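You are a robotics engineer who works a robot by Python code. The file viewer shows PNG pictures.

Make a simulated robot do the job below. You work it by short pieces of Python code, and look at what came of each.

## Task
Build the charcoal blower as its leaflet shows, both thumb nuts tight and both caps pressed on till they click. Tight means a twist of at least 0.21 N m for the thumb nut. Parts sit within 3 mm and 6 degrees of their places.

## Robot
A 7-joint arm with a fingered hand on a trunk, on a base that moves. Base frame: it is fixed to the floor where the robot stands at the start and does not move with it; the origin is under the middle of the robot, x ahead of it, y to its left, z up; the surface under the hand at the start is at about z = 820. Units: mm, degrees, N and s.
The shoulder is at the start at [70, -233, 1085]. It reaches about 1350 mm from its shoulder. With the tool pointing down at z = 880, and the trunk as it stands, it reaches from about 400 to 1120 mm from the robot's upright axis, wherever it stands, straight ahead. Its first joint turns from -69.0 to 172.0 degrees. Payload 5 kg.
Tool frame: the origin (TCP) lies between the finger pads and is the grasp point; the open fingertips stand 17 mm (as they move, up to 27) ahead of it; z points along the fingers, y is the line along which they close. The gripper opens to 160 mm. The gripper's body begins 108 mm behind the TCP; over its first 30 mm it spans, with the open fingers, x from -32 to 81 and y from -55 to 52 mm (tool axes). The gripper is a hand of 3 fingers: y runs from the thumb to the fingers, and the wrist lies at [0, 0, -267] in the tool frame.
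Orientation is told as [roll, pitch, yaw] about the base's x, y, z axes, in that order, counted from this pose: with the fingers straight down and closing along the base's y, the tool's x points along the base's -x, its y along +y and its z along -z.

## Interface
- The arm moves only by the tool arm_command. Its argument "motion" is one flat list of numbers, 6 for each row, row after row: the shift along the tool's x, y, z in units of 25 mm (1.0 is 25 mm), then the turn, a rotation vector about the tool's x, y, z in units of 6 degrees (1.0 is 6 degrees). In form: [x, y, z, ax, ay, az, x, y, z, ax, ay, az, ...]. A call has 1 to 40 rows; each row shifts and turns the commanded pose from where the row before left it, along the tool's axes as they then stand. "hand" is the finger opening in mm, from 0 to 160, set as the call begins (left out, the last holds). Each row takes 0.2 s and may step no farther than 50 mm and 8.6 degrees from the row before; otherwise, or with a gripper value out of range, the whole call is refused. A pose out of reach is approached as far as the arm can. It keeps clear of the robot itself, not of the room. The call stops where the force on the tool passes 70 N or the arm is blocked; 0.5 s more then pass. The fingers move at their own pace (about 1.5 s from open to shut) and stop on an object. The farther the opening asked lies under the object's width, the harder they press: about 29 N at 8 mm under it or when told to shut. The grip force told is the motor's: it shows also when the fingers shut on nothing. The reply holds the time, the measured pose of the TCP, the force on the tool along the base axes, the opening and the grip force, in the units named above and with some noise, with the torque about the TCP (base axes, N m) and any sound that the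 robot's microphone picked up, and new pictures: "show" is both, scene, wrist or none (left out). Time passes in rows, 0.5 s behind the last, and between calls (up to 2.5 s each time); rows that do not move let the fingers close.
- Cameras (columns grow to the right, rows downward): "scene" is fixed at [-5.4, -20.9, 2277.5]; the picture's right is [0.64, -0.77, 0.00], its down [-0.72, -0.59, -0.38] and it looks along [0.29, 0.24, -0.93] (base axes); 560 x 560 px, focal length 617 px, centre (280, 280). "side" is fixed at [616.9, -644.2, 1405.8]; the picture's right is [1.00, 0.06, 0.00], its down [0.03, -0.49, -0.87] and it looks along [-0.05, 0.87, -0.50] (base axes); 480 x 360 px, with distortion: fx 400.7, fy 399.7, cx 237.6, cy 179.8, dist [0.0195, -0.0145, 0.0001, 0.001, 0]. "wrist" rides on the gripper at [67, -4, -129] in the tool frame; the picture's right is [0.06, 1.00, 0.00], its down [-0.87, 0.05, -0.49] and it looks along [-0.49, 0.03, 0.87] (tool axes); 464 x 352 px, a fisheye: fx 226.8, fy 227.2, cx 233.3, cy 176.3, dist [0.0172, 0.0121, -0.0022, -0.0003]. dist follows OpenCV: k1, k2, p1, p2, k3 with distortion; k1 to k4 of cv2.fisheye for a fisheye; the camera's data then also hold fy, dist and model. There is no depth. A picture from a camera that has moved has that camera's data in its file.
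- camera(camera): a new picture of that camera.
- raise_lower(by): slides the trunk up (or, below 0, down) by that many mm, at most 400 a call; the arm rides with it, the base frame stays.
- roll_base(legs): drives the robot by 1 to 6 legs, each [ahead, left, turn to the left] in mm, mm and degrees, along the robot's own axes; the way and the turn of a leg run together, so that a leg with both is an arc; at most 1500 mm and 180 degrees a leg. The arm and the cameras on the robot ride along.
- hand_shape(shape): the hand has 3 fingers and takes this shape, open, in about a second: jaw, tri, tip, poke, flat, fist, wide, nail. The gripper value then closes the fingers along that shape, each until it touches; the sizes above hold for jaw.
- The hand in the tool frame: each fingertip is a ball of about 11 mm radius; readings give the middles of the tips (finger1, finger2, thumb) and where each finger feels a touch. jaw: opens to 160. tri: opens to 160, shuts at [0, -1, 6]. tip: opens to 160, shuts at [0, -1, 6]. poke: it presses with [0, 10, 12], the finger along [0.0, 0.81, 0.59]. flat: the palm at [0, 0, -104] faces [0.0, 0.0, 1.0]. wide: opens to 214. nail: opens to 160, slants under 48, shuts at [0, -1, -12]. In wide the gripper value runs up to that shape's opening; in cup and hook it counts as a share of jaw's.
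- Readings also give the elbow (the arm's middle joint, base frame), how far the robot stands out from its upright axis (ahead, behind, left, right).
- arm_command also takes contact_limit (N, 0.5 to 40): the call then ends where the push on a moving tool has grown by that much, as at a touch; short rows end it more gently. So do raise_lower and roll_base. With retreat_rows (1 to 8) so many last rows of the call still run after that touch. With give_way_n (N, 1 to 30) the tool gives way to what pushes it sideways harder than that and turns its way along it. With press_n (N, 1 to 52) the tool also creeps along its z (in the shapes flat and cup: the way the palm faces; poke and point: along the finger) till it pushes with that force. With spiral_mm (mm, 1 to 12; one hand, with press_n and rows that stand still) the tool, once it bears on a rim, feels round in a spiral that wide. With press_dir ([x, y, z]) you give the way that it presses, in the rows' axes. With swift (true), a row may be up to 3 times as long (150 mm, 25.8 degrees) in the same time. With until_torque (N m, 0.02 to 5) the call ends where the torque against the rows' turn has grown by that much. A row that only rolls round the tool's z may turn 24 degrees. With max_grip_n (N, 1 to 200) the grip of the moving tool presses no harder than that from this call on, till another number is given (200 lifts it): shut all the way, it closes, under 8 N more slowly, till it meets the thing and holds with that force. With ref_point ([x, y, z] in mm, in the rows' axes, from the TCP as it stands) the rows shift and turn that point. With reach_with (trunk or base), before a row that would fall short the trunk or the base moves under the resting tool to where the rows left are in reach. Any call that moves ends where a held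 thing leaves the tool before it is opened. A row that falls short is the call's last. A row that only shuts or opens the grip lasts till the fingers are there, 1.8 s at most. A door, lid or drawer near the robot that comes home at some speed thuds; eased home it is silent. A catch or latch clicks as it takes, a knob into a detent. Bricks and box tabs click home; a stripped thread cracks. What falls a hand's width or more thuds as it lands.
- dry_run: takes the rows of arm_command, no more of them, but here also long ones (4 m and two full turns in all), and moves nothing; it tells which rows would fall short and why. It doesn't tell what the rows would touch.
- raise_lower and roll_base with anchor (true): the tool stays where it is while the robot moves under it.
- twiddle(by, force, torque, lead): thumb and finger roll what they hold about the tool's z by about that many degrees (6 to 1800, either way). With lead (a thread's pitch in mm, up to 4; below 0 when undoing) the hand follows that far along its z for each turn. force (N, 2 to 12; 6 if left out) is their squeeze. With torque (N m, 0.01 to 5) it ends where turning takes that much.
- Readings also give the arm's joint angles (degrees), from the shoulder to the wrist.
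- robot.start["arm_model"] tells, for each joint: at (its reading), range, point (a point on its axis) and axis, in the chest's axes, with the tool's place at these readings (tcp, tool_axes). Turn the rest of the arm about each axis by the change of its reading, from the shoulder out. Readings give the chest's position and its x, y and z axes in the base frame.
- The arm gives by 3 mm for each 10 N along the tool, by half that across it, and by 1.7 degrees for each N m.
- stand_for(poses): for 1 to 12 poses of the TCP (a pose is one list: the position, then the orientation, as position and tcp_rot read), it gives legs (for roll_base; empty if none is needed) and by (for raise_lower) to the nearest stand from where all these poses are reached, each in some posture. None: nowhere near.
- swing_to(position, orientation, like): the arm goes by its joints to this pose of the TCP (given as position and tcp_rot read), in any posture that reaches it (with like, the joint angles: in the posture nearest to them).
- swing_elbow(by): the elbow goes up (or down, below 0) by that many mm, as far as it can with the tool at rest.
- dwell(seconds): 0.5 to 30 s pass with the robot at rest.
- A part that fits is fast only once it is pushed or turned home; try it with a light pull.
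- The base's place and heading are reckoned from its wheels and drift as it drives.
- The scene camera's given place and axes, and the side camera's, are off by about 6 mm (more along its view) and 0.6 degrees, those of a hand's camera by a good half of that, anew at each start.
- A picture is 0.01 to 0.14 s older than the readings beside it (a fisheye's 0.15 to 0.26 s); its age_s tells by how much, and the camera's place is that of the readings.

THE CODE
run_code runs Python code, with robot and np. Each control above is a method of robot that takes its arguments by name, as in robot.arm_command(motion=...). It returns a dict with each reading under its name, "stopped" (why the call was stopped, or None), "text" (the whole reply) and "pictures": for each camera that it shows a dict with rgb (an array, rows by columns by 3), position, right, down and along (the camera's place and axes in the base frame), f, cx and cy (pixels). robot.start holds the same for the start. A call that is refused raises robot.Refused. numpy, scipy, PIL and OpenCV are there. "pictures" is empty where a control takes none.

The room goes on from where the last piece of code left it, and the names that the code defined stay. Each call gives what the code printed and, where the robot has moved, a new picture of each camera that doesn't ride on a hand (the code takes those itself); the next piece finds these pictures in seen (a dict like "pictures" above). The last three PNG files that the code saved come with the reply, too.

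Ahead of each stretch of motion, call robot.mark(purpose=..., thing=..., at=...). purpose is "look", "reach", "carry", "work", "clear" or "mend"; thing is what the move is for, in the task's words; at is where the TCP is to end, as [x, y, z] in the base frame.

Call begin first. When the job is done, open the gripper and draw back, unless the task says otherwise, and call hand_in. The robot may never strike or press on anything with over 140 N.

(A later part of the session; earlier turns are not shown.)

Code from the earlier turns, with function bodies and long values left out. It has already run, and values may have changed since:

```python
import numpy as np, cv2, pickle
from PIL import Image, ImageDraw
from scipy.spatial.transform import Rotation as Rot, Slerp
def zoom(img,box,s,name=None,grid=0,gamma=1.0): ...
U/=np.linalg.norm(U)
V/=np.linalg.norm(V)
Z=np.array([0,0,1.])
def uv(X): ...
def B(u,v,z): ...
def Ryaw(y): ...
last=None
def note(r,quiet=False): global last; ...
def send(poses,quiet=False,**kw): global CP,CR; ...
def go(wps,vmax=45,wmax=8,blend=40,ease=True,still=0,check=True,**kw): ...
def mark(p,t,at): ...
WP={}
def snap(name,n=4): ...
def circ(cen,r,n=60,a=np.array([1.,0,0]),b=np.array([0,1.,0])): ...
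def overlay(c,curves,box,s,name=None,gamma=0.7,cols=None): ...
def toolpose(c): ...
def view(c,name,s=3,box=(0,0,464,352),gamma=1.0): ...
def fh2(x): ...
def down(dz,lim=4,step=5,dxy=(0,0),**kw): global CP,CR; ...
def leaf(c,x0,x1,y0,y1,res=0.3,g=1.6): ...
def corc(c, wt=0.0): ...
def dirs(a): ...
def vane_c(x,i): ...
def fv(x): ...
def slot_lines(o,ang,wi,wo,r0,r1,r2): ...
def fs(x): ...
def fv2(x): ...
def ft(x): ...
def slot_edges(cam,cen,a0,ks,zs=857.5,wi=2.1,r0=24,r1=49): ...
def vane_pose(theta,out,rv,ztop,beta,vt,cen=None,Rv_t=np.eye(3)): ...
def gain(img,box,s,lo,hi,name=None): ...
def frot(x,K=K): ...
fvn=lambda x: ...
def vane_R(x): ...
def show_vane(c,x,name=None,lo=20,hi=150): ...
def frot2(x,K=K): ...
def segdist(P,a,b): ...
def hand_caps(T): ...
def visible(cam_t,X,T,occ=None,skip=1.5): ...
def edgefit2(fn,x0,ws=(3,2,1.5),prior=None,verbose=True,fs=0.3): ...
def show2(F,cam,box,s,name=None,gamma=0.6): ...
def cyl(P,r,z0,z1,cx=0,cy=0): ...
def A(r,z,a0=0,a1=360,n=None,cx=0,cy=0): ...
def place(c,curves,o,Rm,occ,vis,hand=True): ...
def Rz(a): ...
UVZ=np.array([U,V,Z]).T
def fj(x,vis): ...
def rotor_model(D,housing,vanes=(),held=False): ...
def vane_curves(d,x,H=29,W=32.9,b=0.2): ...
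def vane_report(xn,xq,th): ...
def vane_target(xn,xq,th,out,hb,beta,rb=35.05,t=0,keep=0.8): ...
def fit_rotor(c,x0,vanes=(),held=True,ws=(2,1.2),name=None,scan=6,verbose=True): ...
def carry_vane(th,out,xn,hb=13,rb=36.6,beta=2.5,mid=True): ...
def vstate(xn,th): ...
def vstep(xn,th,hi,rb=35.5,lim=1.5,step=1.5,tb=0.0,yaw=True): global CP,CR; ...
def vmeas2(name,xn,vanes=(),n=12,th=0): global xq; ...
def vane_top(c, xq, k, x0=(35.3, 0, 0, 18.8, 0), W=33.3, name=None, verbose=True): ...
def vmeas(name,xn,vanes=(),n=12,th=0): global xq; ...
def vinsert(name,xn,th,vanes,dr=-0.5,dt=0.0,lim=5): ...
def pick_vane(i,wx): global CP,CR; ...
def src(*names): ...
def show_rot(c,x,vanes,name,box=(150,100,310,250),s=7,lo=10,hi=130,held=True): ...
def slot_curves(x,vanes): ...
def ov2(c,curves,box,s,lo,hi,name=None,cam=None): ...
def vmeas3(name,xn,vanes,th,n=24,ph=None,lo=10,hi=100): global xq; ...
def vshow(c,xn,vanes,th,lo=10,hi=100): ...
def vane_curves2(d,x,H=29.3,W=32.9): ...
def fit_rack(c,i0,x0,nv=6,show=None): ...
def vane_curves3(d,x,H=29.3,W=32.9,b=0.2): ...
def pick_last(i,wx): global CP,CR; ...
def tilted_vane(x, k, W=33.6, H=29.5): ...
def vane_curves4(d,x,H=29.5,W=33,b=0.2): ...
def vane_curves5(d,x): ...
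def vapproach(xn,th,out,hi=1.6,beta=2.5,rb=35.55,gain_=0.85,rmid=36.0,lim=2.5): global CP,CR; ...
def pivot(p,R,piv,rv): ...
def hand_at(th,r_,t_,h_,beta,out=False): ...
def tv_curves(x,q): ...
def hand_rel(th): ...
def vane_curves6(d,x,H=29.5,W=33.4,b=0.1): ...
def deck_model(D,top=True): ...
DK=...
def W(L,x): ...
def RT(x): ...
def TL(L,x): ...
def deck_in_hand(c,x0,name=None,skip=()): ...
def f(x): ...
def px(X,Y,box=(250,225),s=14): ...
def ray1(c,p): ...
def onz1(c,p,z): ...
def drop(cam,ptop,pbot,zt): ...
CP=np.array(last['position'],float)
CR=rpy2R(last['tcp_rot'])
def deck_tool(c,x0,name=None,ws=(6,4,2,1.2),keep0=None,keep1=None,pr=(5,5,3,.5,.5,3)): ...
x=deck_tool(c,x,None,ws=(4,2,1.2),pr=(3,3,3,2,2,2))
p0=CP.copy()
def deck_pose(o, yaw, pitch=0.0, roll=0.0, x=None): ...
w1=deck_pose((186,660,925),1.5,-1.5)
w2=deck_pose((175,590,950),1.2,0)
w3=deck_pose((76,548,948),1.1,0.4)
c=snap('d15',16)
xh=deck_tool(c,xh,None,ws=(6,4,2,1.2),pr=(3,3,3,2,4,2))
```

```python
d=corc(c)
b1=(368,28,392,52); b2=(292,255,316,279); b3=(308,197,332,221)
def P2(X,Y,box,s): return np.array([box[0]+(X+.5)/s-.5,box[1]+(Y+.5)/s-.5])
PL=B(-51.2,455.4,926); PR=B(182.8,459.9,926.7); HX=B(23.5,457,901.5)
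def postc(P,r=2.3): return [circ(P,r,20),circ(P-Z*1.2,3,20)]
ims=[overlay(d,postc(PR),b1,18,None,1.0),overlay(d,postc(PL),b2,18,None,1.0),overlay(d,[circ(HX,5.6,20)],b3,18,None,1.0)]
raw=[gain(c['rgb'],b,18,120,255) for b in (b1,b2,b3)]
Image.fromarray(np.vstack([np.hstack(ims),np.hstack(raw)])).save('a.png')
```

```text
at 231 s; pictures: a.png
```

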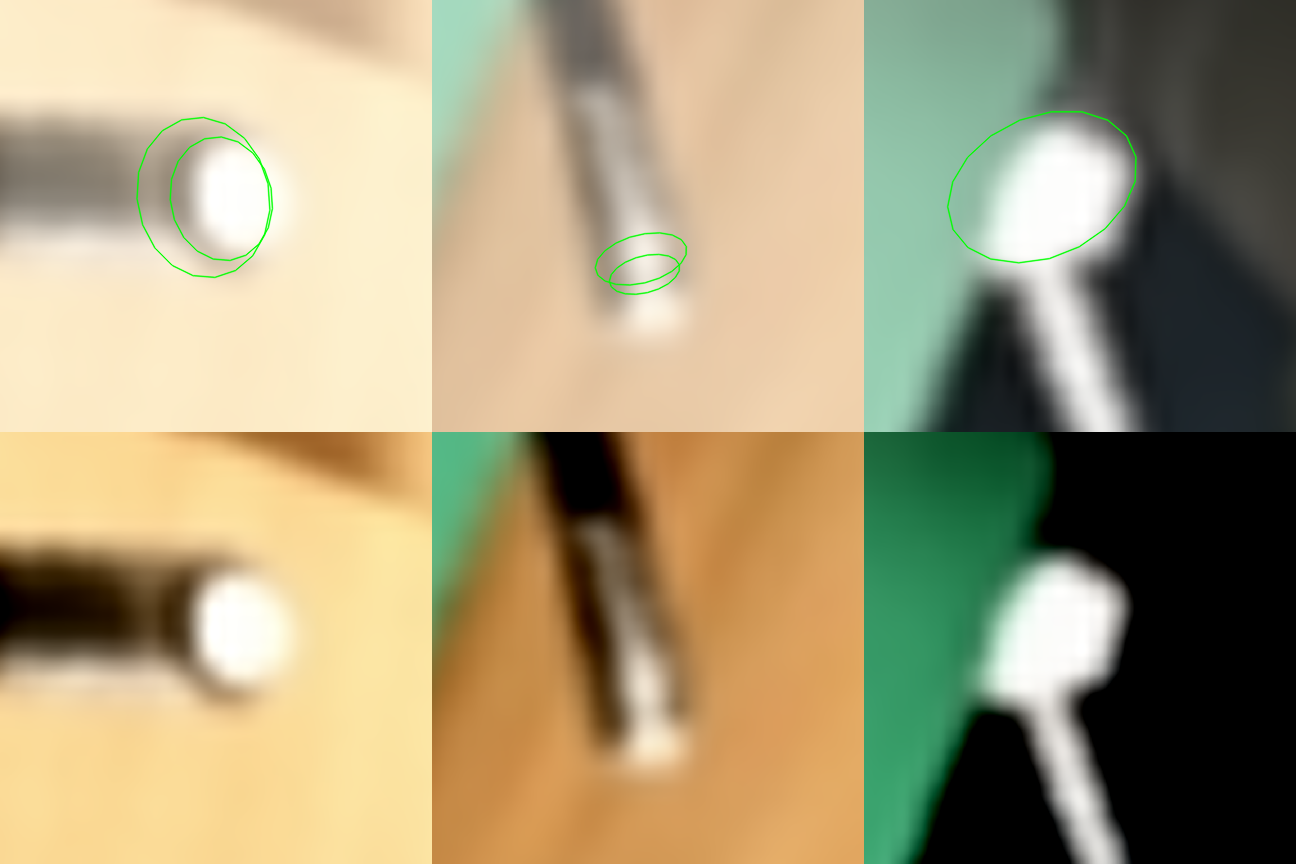

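```python
pR=P2(243,196,b1,18); pL=P2(220,315,b2,18); pH=P2(179,200,b3,18)
for z in (926,927,928,929,930):
    a=uv(onz1(d,pL,z)); b=uv(onz1(d,pR,z)); h=uv(onz1(d,pH,z-24.8)); print(z,a,b,np.linalg.norm(a-b).round(1),np.degrees(np.arctan2(*(b-a)[[1,0]])).round(2),h,(h-a)[:2]@(b-a)[:2]/np.linalg.norm(b-a))
print(DK['hr']-DK['hl'],DK['hb']-DK['hl'])
```

```text
926 [-56.07 453.3  926.  ] [183.28 458.52 926.  ] 239.4 1.25 [ 22.34 456.49 901.2 ] 78.45958722440642
927 [-54.54 453.99 927.  ] [183.12 459.17 927.  ] 237.7 1.25 [ 23.17 457.05 902.2 ] 77.75937008689927
928 [-53.01 454.68 928.  ] [182.97 459.82 928.  ] 236.0 1.25 [ 24.   457.62 903.2 ] 77.05915294939217
929 [-51.48 455.37 929.  ] [182.81 460.47 929.  ] 234.3 1.25 [ 24.83 458.18 904.2 ] 76.358935811885
930 [-49.96 456.05 930.  ] [182.65 461.12 930.  ] 232.7 1.25 [ 25.66 458.75 905.2 ] 75.65871867437794
233.03128190511399 73.99668496548908
at 231 s; pictures: none, as the robot has not moved
```

```python
DY=1.25; DO=np.array([75.6,458.45])
w1=deck_pose((DO[0],DO[1]+12,946),DY,0.8); w2=deck_pose((DO[0],DO[1],939.2),DY,0.8)
r=go([w1,w2],vmax=18,wmax=2,blend=10,still=3)
c=snap('d16',24); xh=deck_tool(c,xh,None,ws=(6,4,2,1.2),pr=(3,3,3,2,4,2))
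def deck_state(x,c=None):
    Q=CR@RT(x); o=CP+CR@x[:3]
    for nm_,k in (('L','hl'),('R','hr')): print(nm_,'hole bottom',uv(o+Q@np.array([DK[k],0,-4.0])),end='; ')
    print('pitch %.2f roll %.2f'%(np.degrees(np.arcsin(-Q[2,0])),np.degrees(np.arcsin(Q[2,1]))))
def deck_show(c,x,PR,HX,name='a.png'):
    d=corc(c); Q=CR@RT(x); o=CP+CR@x[:3]
    L=[circ([DK['hr'],0,z],DK['rh'],30)@Q.T+o for z in (0,-4)]+[circ(PR,2.3,20)]
    b=(228,0,260,20); b2=(195,212,260,258)
    a=np.hstack([overlay(d,L,b,20,None,1.0,cols=[(0,255,0),(0,120,255),(255,0,0)]),gain(c['rgb'],b,20,0,255)])
    L=[circ([DK['hb'],0,0],DK['rb'],50)@Q.T+o,circ(HX,5.6,20)]
    a2=np.hstack([overlay(d,L,b2,10,None,0.8,cols=[(0,255,0),(255,0,0)]),zoom(c['rgb'],b2,10,gamma=0.8)])[:,:1280]
    Image.fromarray(np.vstack([a,a2])).save(name)
deck_state(xh); PRc=B(182.7,460.8,929.5); HXc=B(24.0,457.35,903.3); deck_show(c,xh,PRc,HXc)
```

```text
t=232.7 uv=[ 88.96 458.32 941.4 ] rot=[-0.3, -6.0, 130.6] F=[-0.2, -0.2, -3.5] T=[-0.02, -0.03, 0.01] w=122.4 g=28.3 stop=None
   tips [[15.4, 70.5, 6.8], [-15.3, 71.3, 6.8], [-0.1, -73.1, 4.9]] J [103.7, 55.1, -117.5, 132.3, -67.4, -3.1, -23.7] ['mean force: [0.05, -0.09, -3.44]', 'touch: [[15.1, 63.9, 4.4], [-15.7, 64.1, 7.1], [0.4, -64.0, 4.1]]', "joints allow a turn about the tool's z of: [190.0, -140.0]"]
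   meas-cmd [-0.38 -1.24 -0.77] [-0.24 -0.01 -0.17]
fit [-13.2    0.87   4.42  -0.31   5.94   0.12] sd [0.09 0.07 0.06 0.12 0.04 0.03] n 115 med|r| 0.11
deck origin [ 75.77 458.41 939.19] yaw 1.21
L hole bottom [-50.32 455.75 935.75]; R hole bottom [182.65 460.67 934.71]; pitch 0.26 roll 0.14
at 233 s; pictures: scene, side, a.png
```

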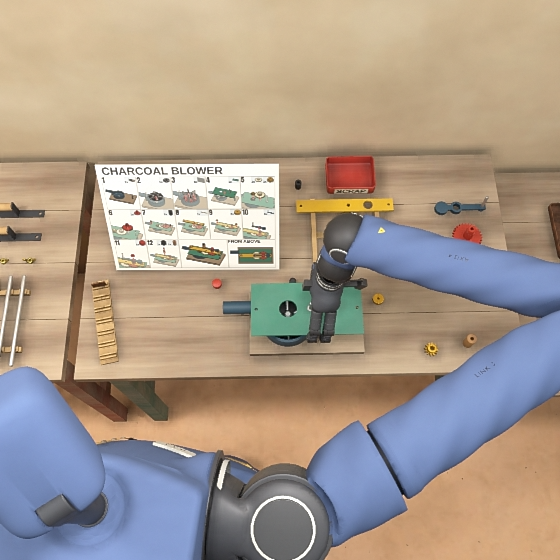

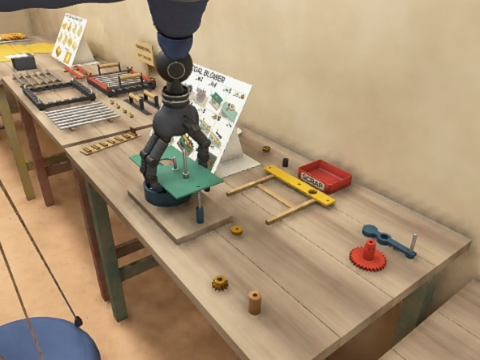

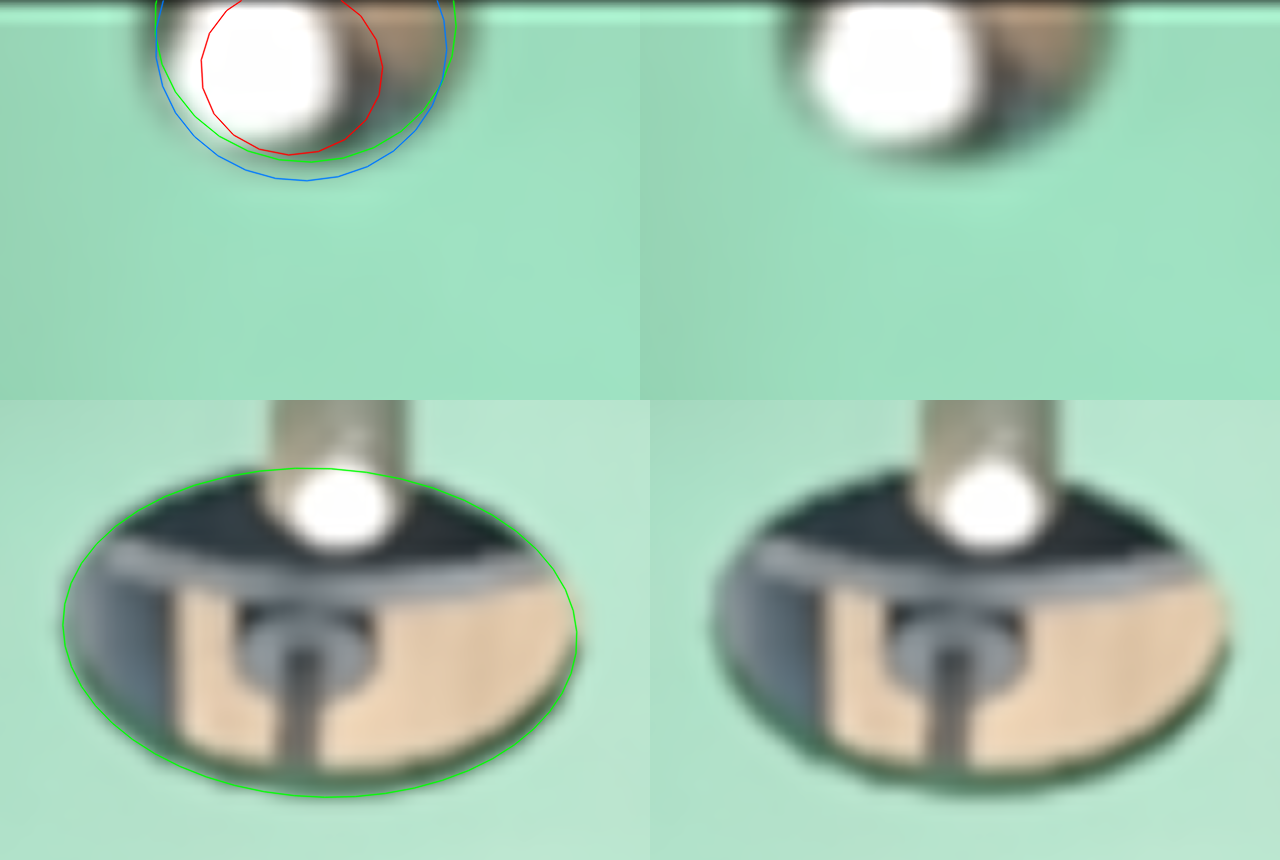

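```python
d=corc(c)
def post_offsets(d,pRt,pLs,zt=929.0,uL=-50.5):
    R_=uv(onz1(d,pRt,zt)); print('R tip',R_)
    for p in pLs:
        r_=uv(ray1(d,p)); o=uv(d['position']); t=(uL-o[0])/r_[0]; print('L shaft',o+r_*t)
b=(228,0,260,20); b2=(195,212,260,258)
g=np.asarray(c['rgb']).mean(2)
def cen(row,x0,x1,sg=-1):
    v=sg*g[row,x0:x1]; v=v-np.linspace(v[0],v[-1],len(v)); v=np.clip(v,0,None); return x0+(v*np.arange(len(v))).sum()/v.sum()
pl=[np.array([cen(r_,220,230),r_]) for r_ in (243,244,245,246)]; print(pl)
post_offsets(d,P2(257,66,b,20),pl+[P2(305,255,b2,10)])
```

```text
[array([224.54, 243.  ]), array([224.45, 244.  ]), array([224.31, 245.  ]), array([224.24, 246.  ])]
R tip [182.79 461.67 929.  ]
L shaft [-50.5  456.78 889.04]
L shaft [-50.5  456.82 890.55]
L shaft [-50.5  456.93 892.06]
L shaft [-50.5  456.95 893.55]
L shaft [-50.5  456.55 879.82]
at 233 s; pictures: none, as the robot has not moved
```

```python
p0=CP.copy(); s=V*1.05
r=send([(p0+s-Z*0.8,CR),(p0+s-Z*2.2,CR),(p0+s-Z*4,CR),(p0+s-Z*6,CR),(p0+s-Z*8,CR),(p0+s-Z*9.8,CR)]+[(p0+s-Z*9.8,CR)]*2,contact_limit=4)
c=snap('d17',16); xh=deck_tool(c,xh,None,ws=(6,4,2,1.2),pr=(3,3,3,2,4,2)); deck_state(xh); deck_show(c,xh,PRc+V*0.9,HXc)
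gain(c['rgb'],(205,268,245,298),20,60,255,'b.png');
```

```text
t=234.5 uv=[ 89.8  459.18 930.6 ] rot=[-0.3, -6.0, 130.7] F=[-0.6, 0.3, -4.0] T=[-0.03, -0.04, -0.02] w=122.3 g=27.9 stop=None
   tips [[15.4, 70.5, 6.8], [-15.3, 71.3, 6.8], [-0.1, -73.1, 4.9]] J [102.7, 55.0, -117.7, 131.7, -67.0, -3.9, -24.3] ['mean force: [-0.02, -0.34, -4.16]', 'touch: [[14.8, 64.1, 3.5], [-14.5, 64.1, 6.8], [0.0, -64.1, 4.6]]', "joints allow a turn about the tool's z of: [190.0, -140.0]"]
   meas-cmd [ 0.46 -1.42 -1.77] [-0.24 -0.01 -0.07]
fit [-13.15   0.74   4.46  -0.63   6.46   0.07] sd [0.1  0.07 0.07 0.13 0.04 0.03] n 110 med|r| 0.11
deck origin [ 75.81 459.58 929.35] yaw 1.27
L hole bottom [-50.24 456.76 924.77]; R hole bottom [182.73 461.95 925.85]; pitch -0.27 roll -0.18
at 235 s; pictures: scene, side, a.png, b.png
```

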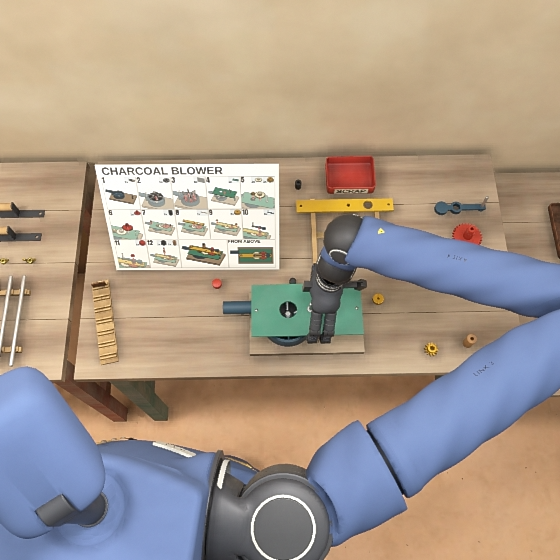

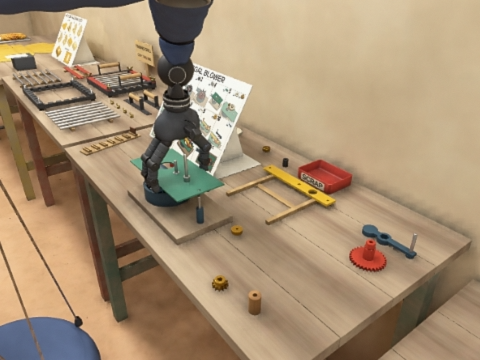

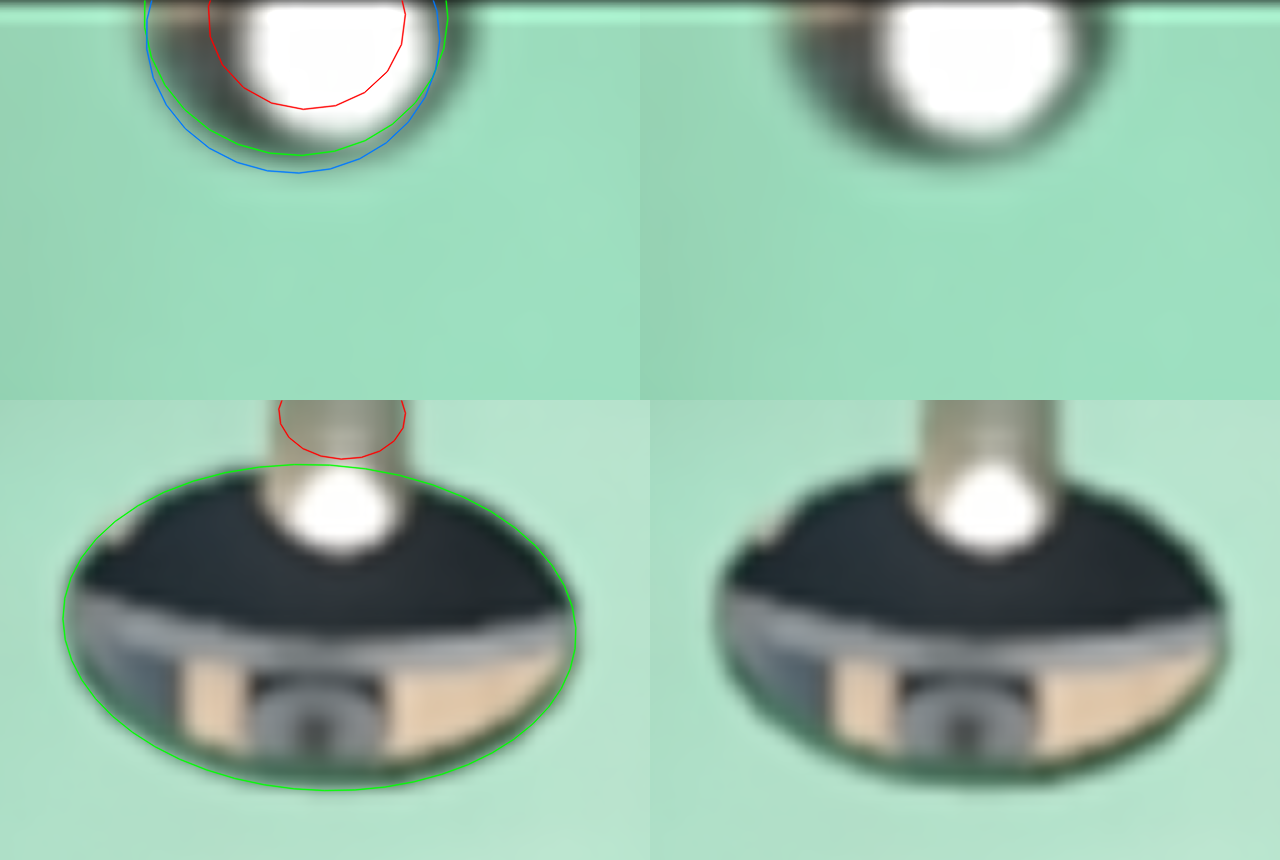

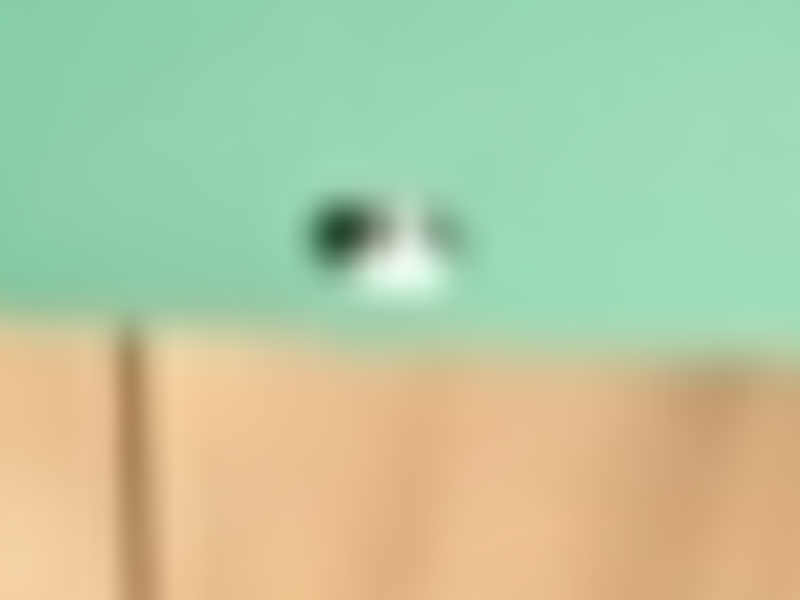

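```python
p0=CP.copy(); s=-V*0.6-U*0.4
hs=[2,5,9,14,19,24,29,34,38,41.5,44,46,48,50]
r=send([(p0+s*min(1,h/5)-Z*h,CR) for h in hs],contact_limit=5)
def resync():
    global CP
    c=robot.camera(camera='wrist')['pictures']['wrist']; p,R=toolpose(c); CP[2]=(p[2]+last['position'][2])/2
if r['stopped']: resync()
c=snap('d18',16); xh=deck_tool(c,xh,None,ws=(6,4,2,1.2),pr=(3,3,3,2,4,2)); deck_state(xh); view(c,'a.png',2.5)
```

```text
t=237.8 uv=[ 88.66 459.21 884.8 ] rot=[-0.4, -6.2, 130.7] F=[-0.4, -0.4, -3.3] T=[0.0, -0.02, 0.0] w=121.9 g=28.5 stop=stopped in row 14: the force on the tool changed by as much as was asked; the commanded pose now lies on the row's line, as far along as the tool got
   tips [[15.4, 70.5, 6.8], [-14.4, 72.0, 7.3], [0.1, -71.7, 4.9]] J [98.8, 54.2, -119.7, 129.6, -63.5, -8.0, -26.6] ['touch: [[15.3, 64.3, 3.2], [-14.7, 63.0, 6.0], [0.3, -64.3, 4.0]]', "joints allow a turn about the tool's z of: [200.0, -140.0]", "stopped in row 14: the force on the tool changed by as much as was asked; the commanded pose now lies on the row's line, as far along as the tool got"]
   meas-cmd [-0.28 -0.79  2.43] [-0.03  0.05 -0.08]
fit [-13.41   1.12   4.09  -0.48   6.1    0.11] sd [0.08 0.07 0.06 0.12 0.04 0.03] n 112 med|r| 0.10
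deck origin [ 75.2 458.6 881.8] yaw 1.22
L hole bottom [-50.88 455.9  877.99]; R hole bottom [182.1  460.88 877.63]; pitch 0.09 roll -0.04
at 238 s; pictures: scene, side, a.png
```

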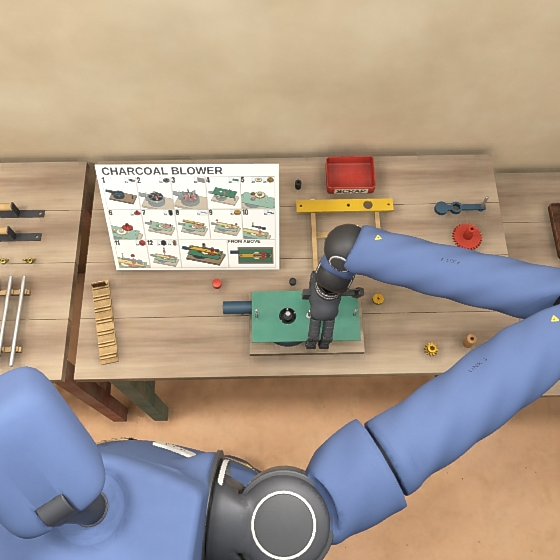

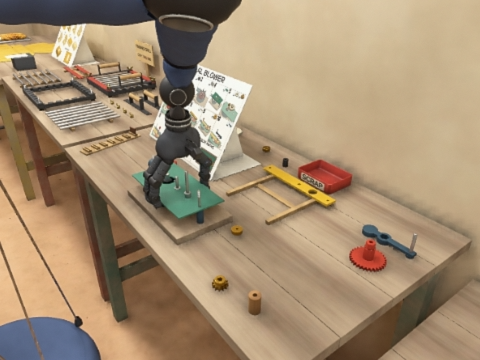

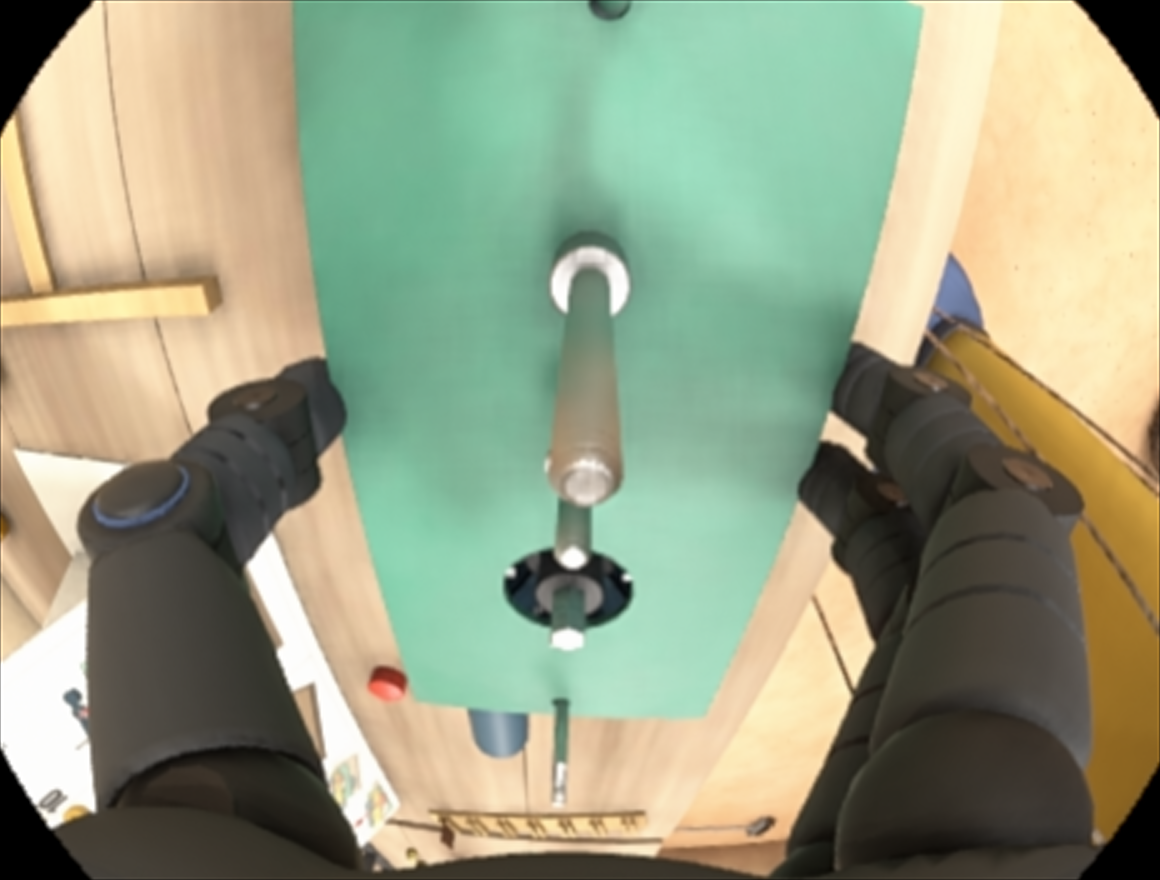

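```python
view(WP['lf2'],'a.png',3); view(WP['h1'],'b.png',3)
S_=np.mean([robot.camera(camera='scene')['pictures']['scene']['rgb'].astype(np.float32) for i in range(16)],0); gain(S_,(92,160,286,274),8,0,255,'c.png');
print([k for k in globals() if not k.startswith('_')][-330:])
```

```text
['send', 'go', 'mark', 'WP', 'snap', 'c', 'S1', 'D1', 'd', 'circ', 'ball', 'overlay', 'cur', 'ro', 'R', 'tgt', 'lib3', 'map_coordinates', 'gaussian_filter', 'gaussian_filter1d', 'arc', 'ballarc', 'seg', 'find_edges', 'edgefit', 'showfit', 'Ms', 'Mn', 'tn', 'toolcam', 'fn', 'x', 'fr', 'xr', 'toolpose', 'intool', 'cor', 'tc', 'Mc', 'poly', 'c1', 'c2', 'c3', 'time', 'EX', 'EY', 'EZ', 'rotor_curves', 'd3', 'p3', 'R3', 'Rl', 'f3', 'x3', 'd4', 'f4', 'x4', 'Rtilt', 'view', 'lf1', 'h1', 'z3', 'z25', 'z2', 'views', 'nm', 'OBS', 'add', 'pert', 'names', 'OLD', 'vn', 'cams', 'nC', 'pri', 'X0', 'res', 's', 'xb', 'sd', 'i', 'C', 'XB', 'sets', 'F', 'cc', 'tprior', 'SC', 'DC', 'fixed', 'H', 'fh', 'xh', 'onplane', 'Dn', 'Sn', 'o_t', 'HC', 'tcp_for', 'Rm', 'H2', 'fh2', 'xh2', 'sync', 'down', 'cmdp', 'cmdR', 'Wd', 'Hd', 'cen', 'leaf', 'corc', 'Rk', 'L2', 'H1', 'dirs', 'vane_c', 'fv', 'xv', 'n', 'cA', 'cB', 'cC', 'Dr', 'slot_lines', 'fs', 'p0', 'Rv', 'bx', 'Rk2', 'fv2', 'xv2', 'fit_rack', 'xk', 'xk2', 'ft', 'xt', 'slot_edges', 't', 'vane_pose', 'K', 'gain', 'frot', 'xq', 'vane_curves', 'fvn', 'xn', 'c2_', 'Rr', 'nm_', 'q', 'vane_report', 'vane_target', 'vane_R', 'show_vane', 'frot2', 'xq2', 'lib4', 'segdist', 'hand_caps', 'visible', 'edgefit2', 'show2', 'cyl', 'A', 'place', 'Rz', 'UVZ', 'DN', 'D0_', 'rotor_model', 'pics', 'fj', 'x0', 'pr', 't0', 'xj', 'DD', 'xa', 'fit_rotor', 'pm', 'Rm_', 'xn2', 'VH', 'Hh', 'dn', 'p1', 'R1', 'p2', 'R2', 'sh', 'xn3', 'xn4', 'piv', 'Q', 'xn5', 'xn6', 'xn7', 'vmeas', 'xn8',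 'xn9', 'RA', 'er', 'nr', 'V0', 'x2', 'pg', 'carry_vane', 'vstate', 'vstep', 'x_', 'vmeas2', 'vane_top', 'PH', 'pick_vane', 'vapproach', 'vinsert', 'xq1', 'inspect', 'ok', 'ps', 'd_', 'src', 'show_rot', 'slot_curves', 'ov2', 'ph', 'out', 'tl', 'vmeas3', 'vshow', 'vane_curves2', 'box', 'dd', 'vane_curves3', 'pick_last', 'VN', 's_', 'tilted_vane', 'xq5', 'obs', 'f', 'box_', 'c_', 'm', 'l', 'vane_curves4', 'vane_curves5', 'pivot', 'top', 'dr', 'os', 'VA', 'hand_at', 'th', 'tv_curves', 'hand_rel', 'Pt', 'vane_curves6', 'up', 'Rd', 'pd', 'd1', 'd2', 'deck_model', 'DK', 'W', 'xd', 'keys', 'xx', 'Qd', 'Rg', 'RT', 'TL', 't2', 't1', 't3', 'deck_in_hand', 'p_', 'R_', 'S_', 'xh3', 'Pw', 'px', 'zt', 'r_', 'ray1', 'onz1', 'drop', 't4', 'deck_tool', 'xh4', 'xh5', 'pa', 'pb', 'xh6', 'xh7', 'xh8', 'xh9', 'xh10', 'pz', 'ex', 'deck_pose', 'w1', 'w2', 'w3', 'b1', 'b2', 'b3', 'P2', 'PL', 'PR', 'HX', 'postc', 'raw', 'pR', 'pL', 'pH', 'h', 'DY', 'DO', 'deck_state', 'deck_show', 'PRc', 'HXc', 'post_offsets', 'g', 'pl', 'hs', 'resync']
at 238 s; pictures: a.png, b.png, c.png
```

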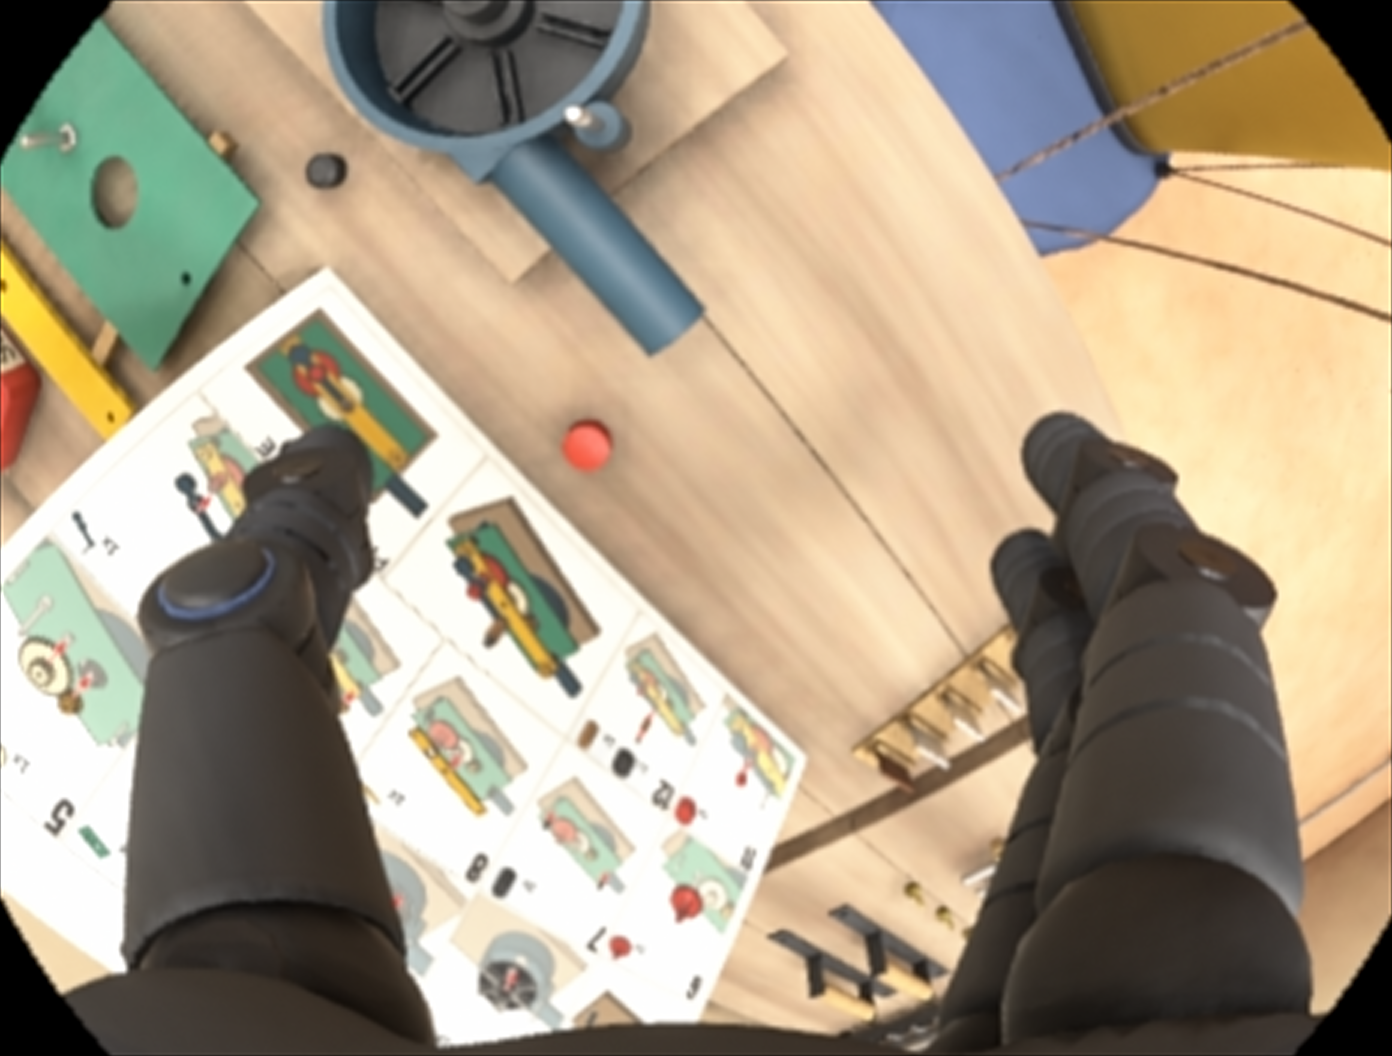

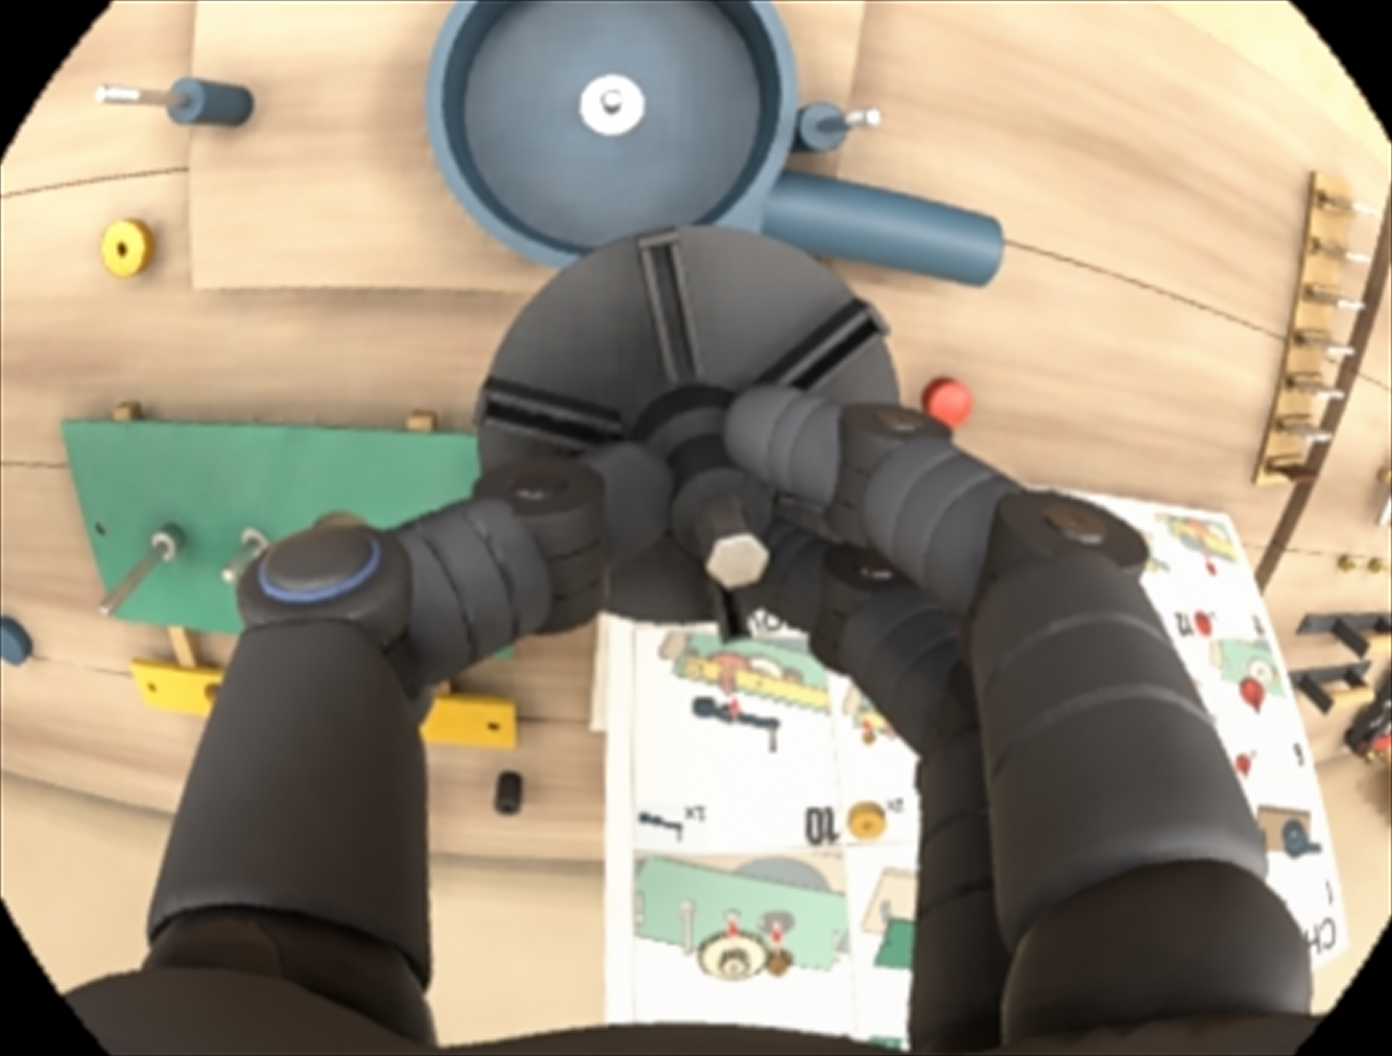

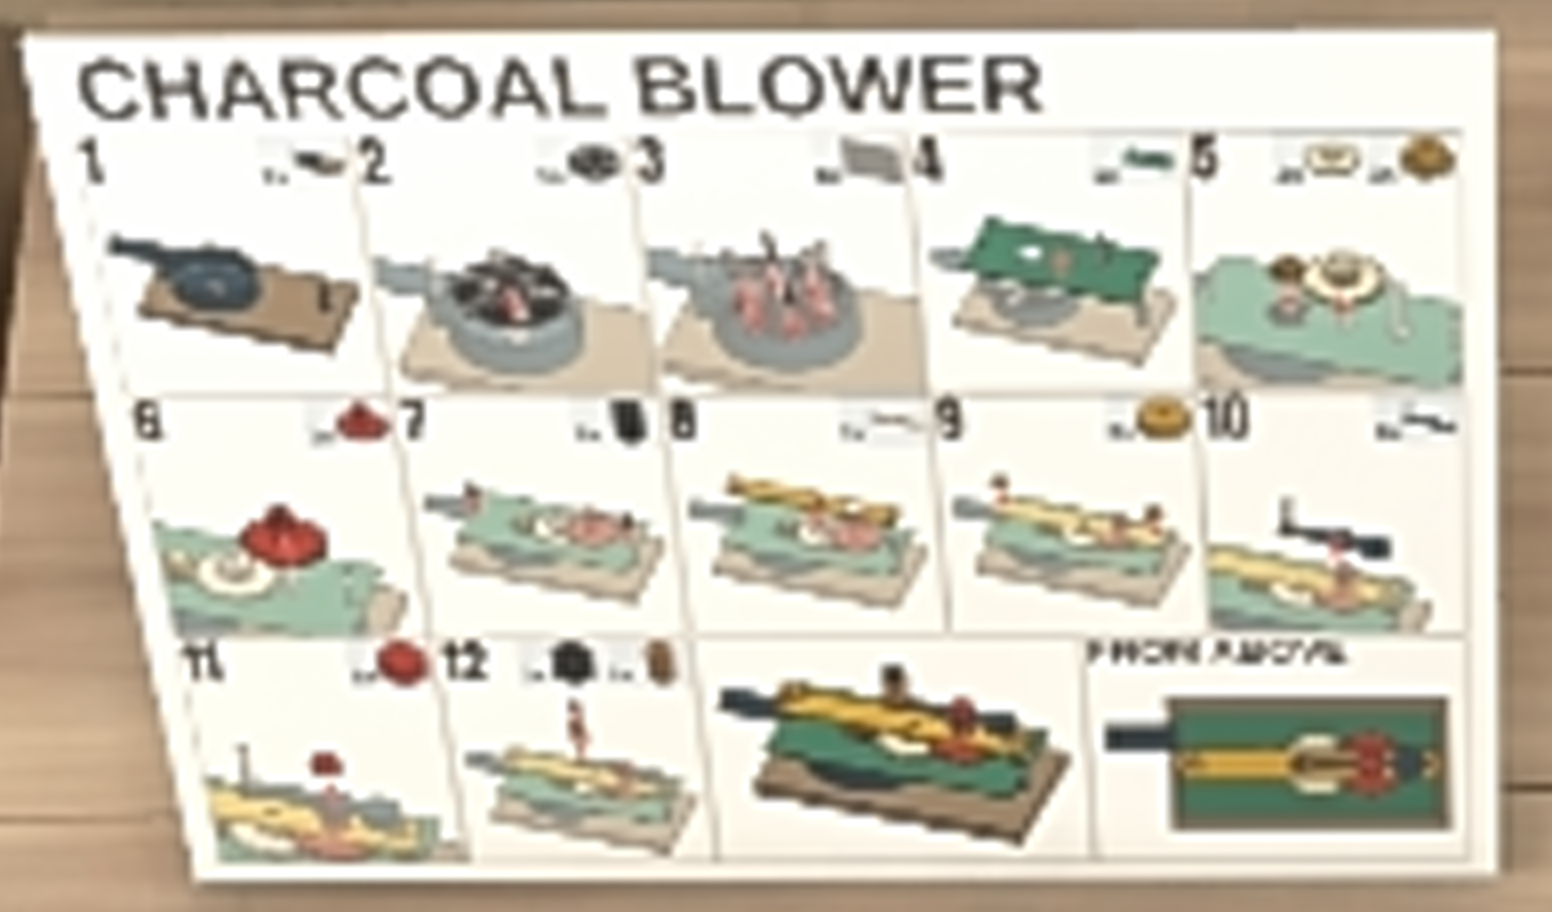

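```python
mark('clear','deck',B(89,458,985))
p0=CP.copy(); R0_=CR.copy()
r=send([(p0-Z*0.7,R0_),(p0-Z*0.7,R0_),(p0+Z*3,R0_)],hand=140,quiet=True)
r=go([(p0+Z*35,R0_),(B(78,452,985),Ryaw(130.7))],vmax=25,blend=20,still=2)
c=snap('e1',16); view(c,'a.png',3)
gain(WP['m9']['rgb'],(15,195,65,255),14,0,255,'b.png')
S_=np.mean([robot.camera(camera='side')['pictures']['side']['rgb'].astype(np.float32) for i in range(16)],0); gain(S_,(200,265,275,320),14,0,255,'c.png');
```

```text
t=241.4 uv=[ 78.25 452.37 985.3 ] rot=[-0.2, 0.3, 130.6] F=[0.9, -0.5, -0.9] T=[0.01, 0.02, -0.01] w=139.8 g=0.0 stop=None
   tips [[15.6, 81.3, 5.4], [-14.8, 80.2, 6.4], [-0.6, -81.8, 5.4]] J [107.9, 49.9, -115.9, 135.5, -73.9, -0.9, -14.8] ['mean force: [-0.33, -0.57, 0.26]', "joints allow a turn about the tool's z of: [180.0, -150.0]"]
   meas-cmd [0.25 0.37 0.3 ] [-0.1  -0.35 -0.1 ]
at 241 s; pictures: scene, side, a.png, b.png, c.png
```

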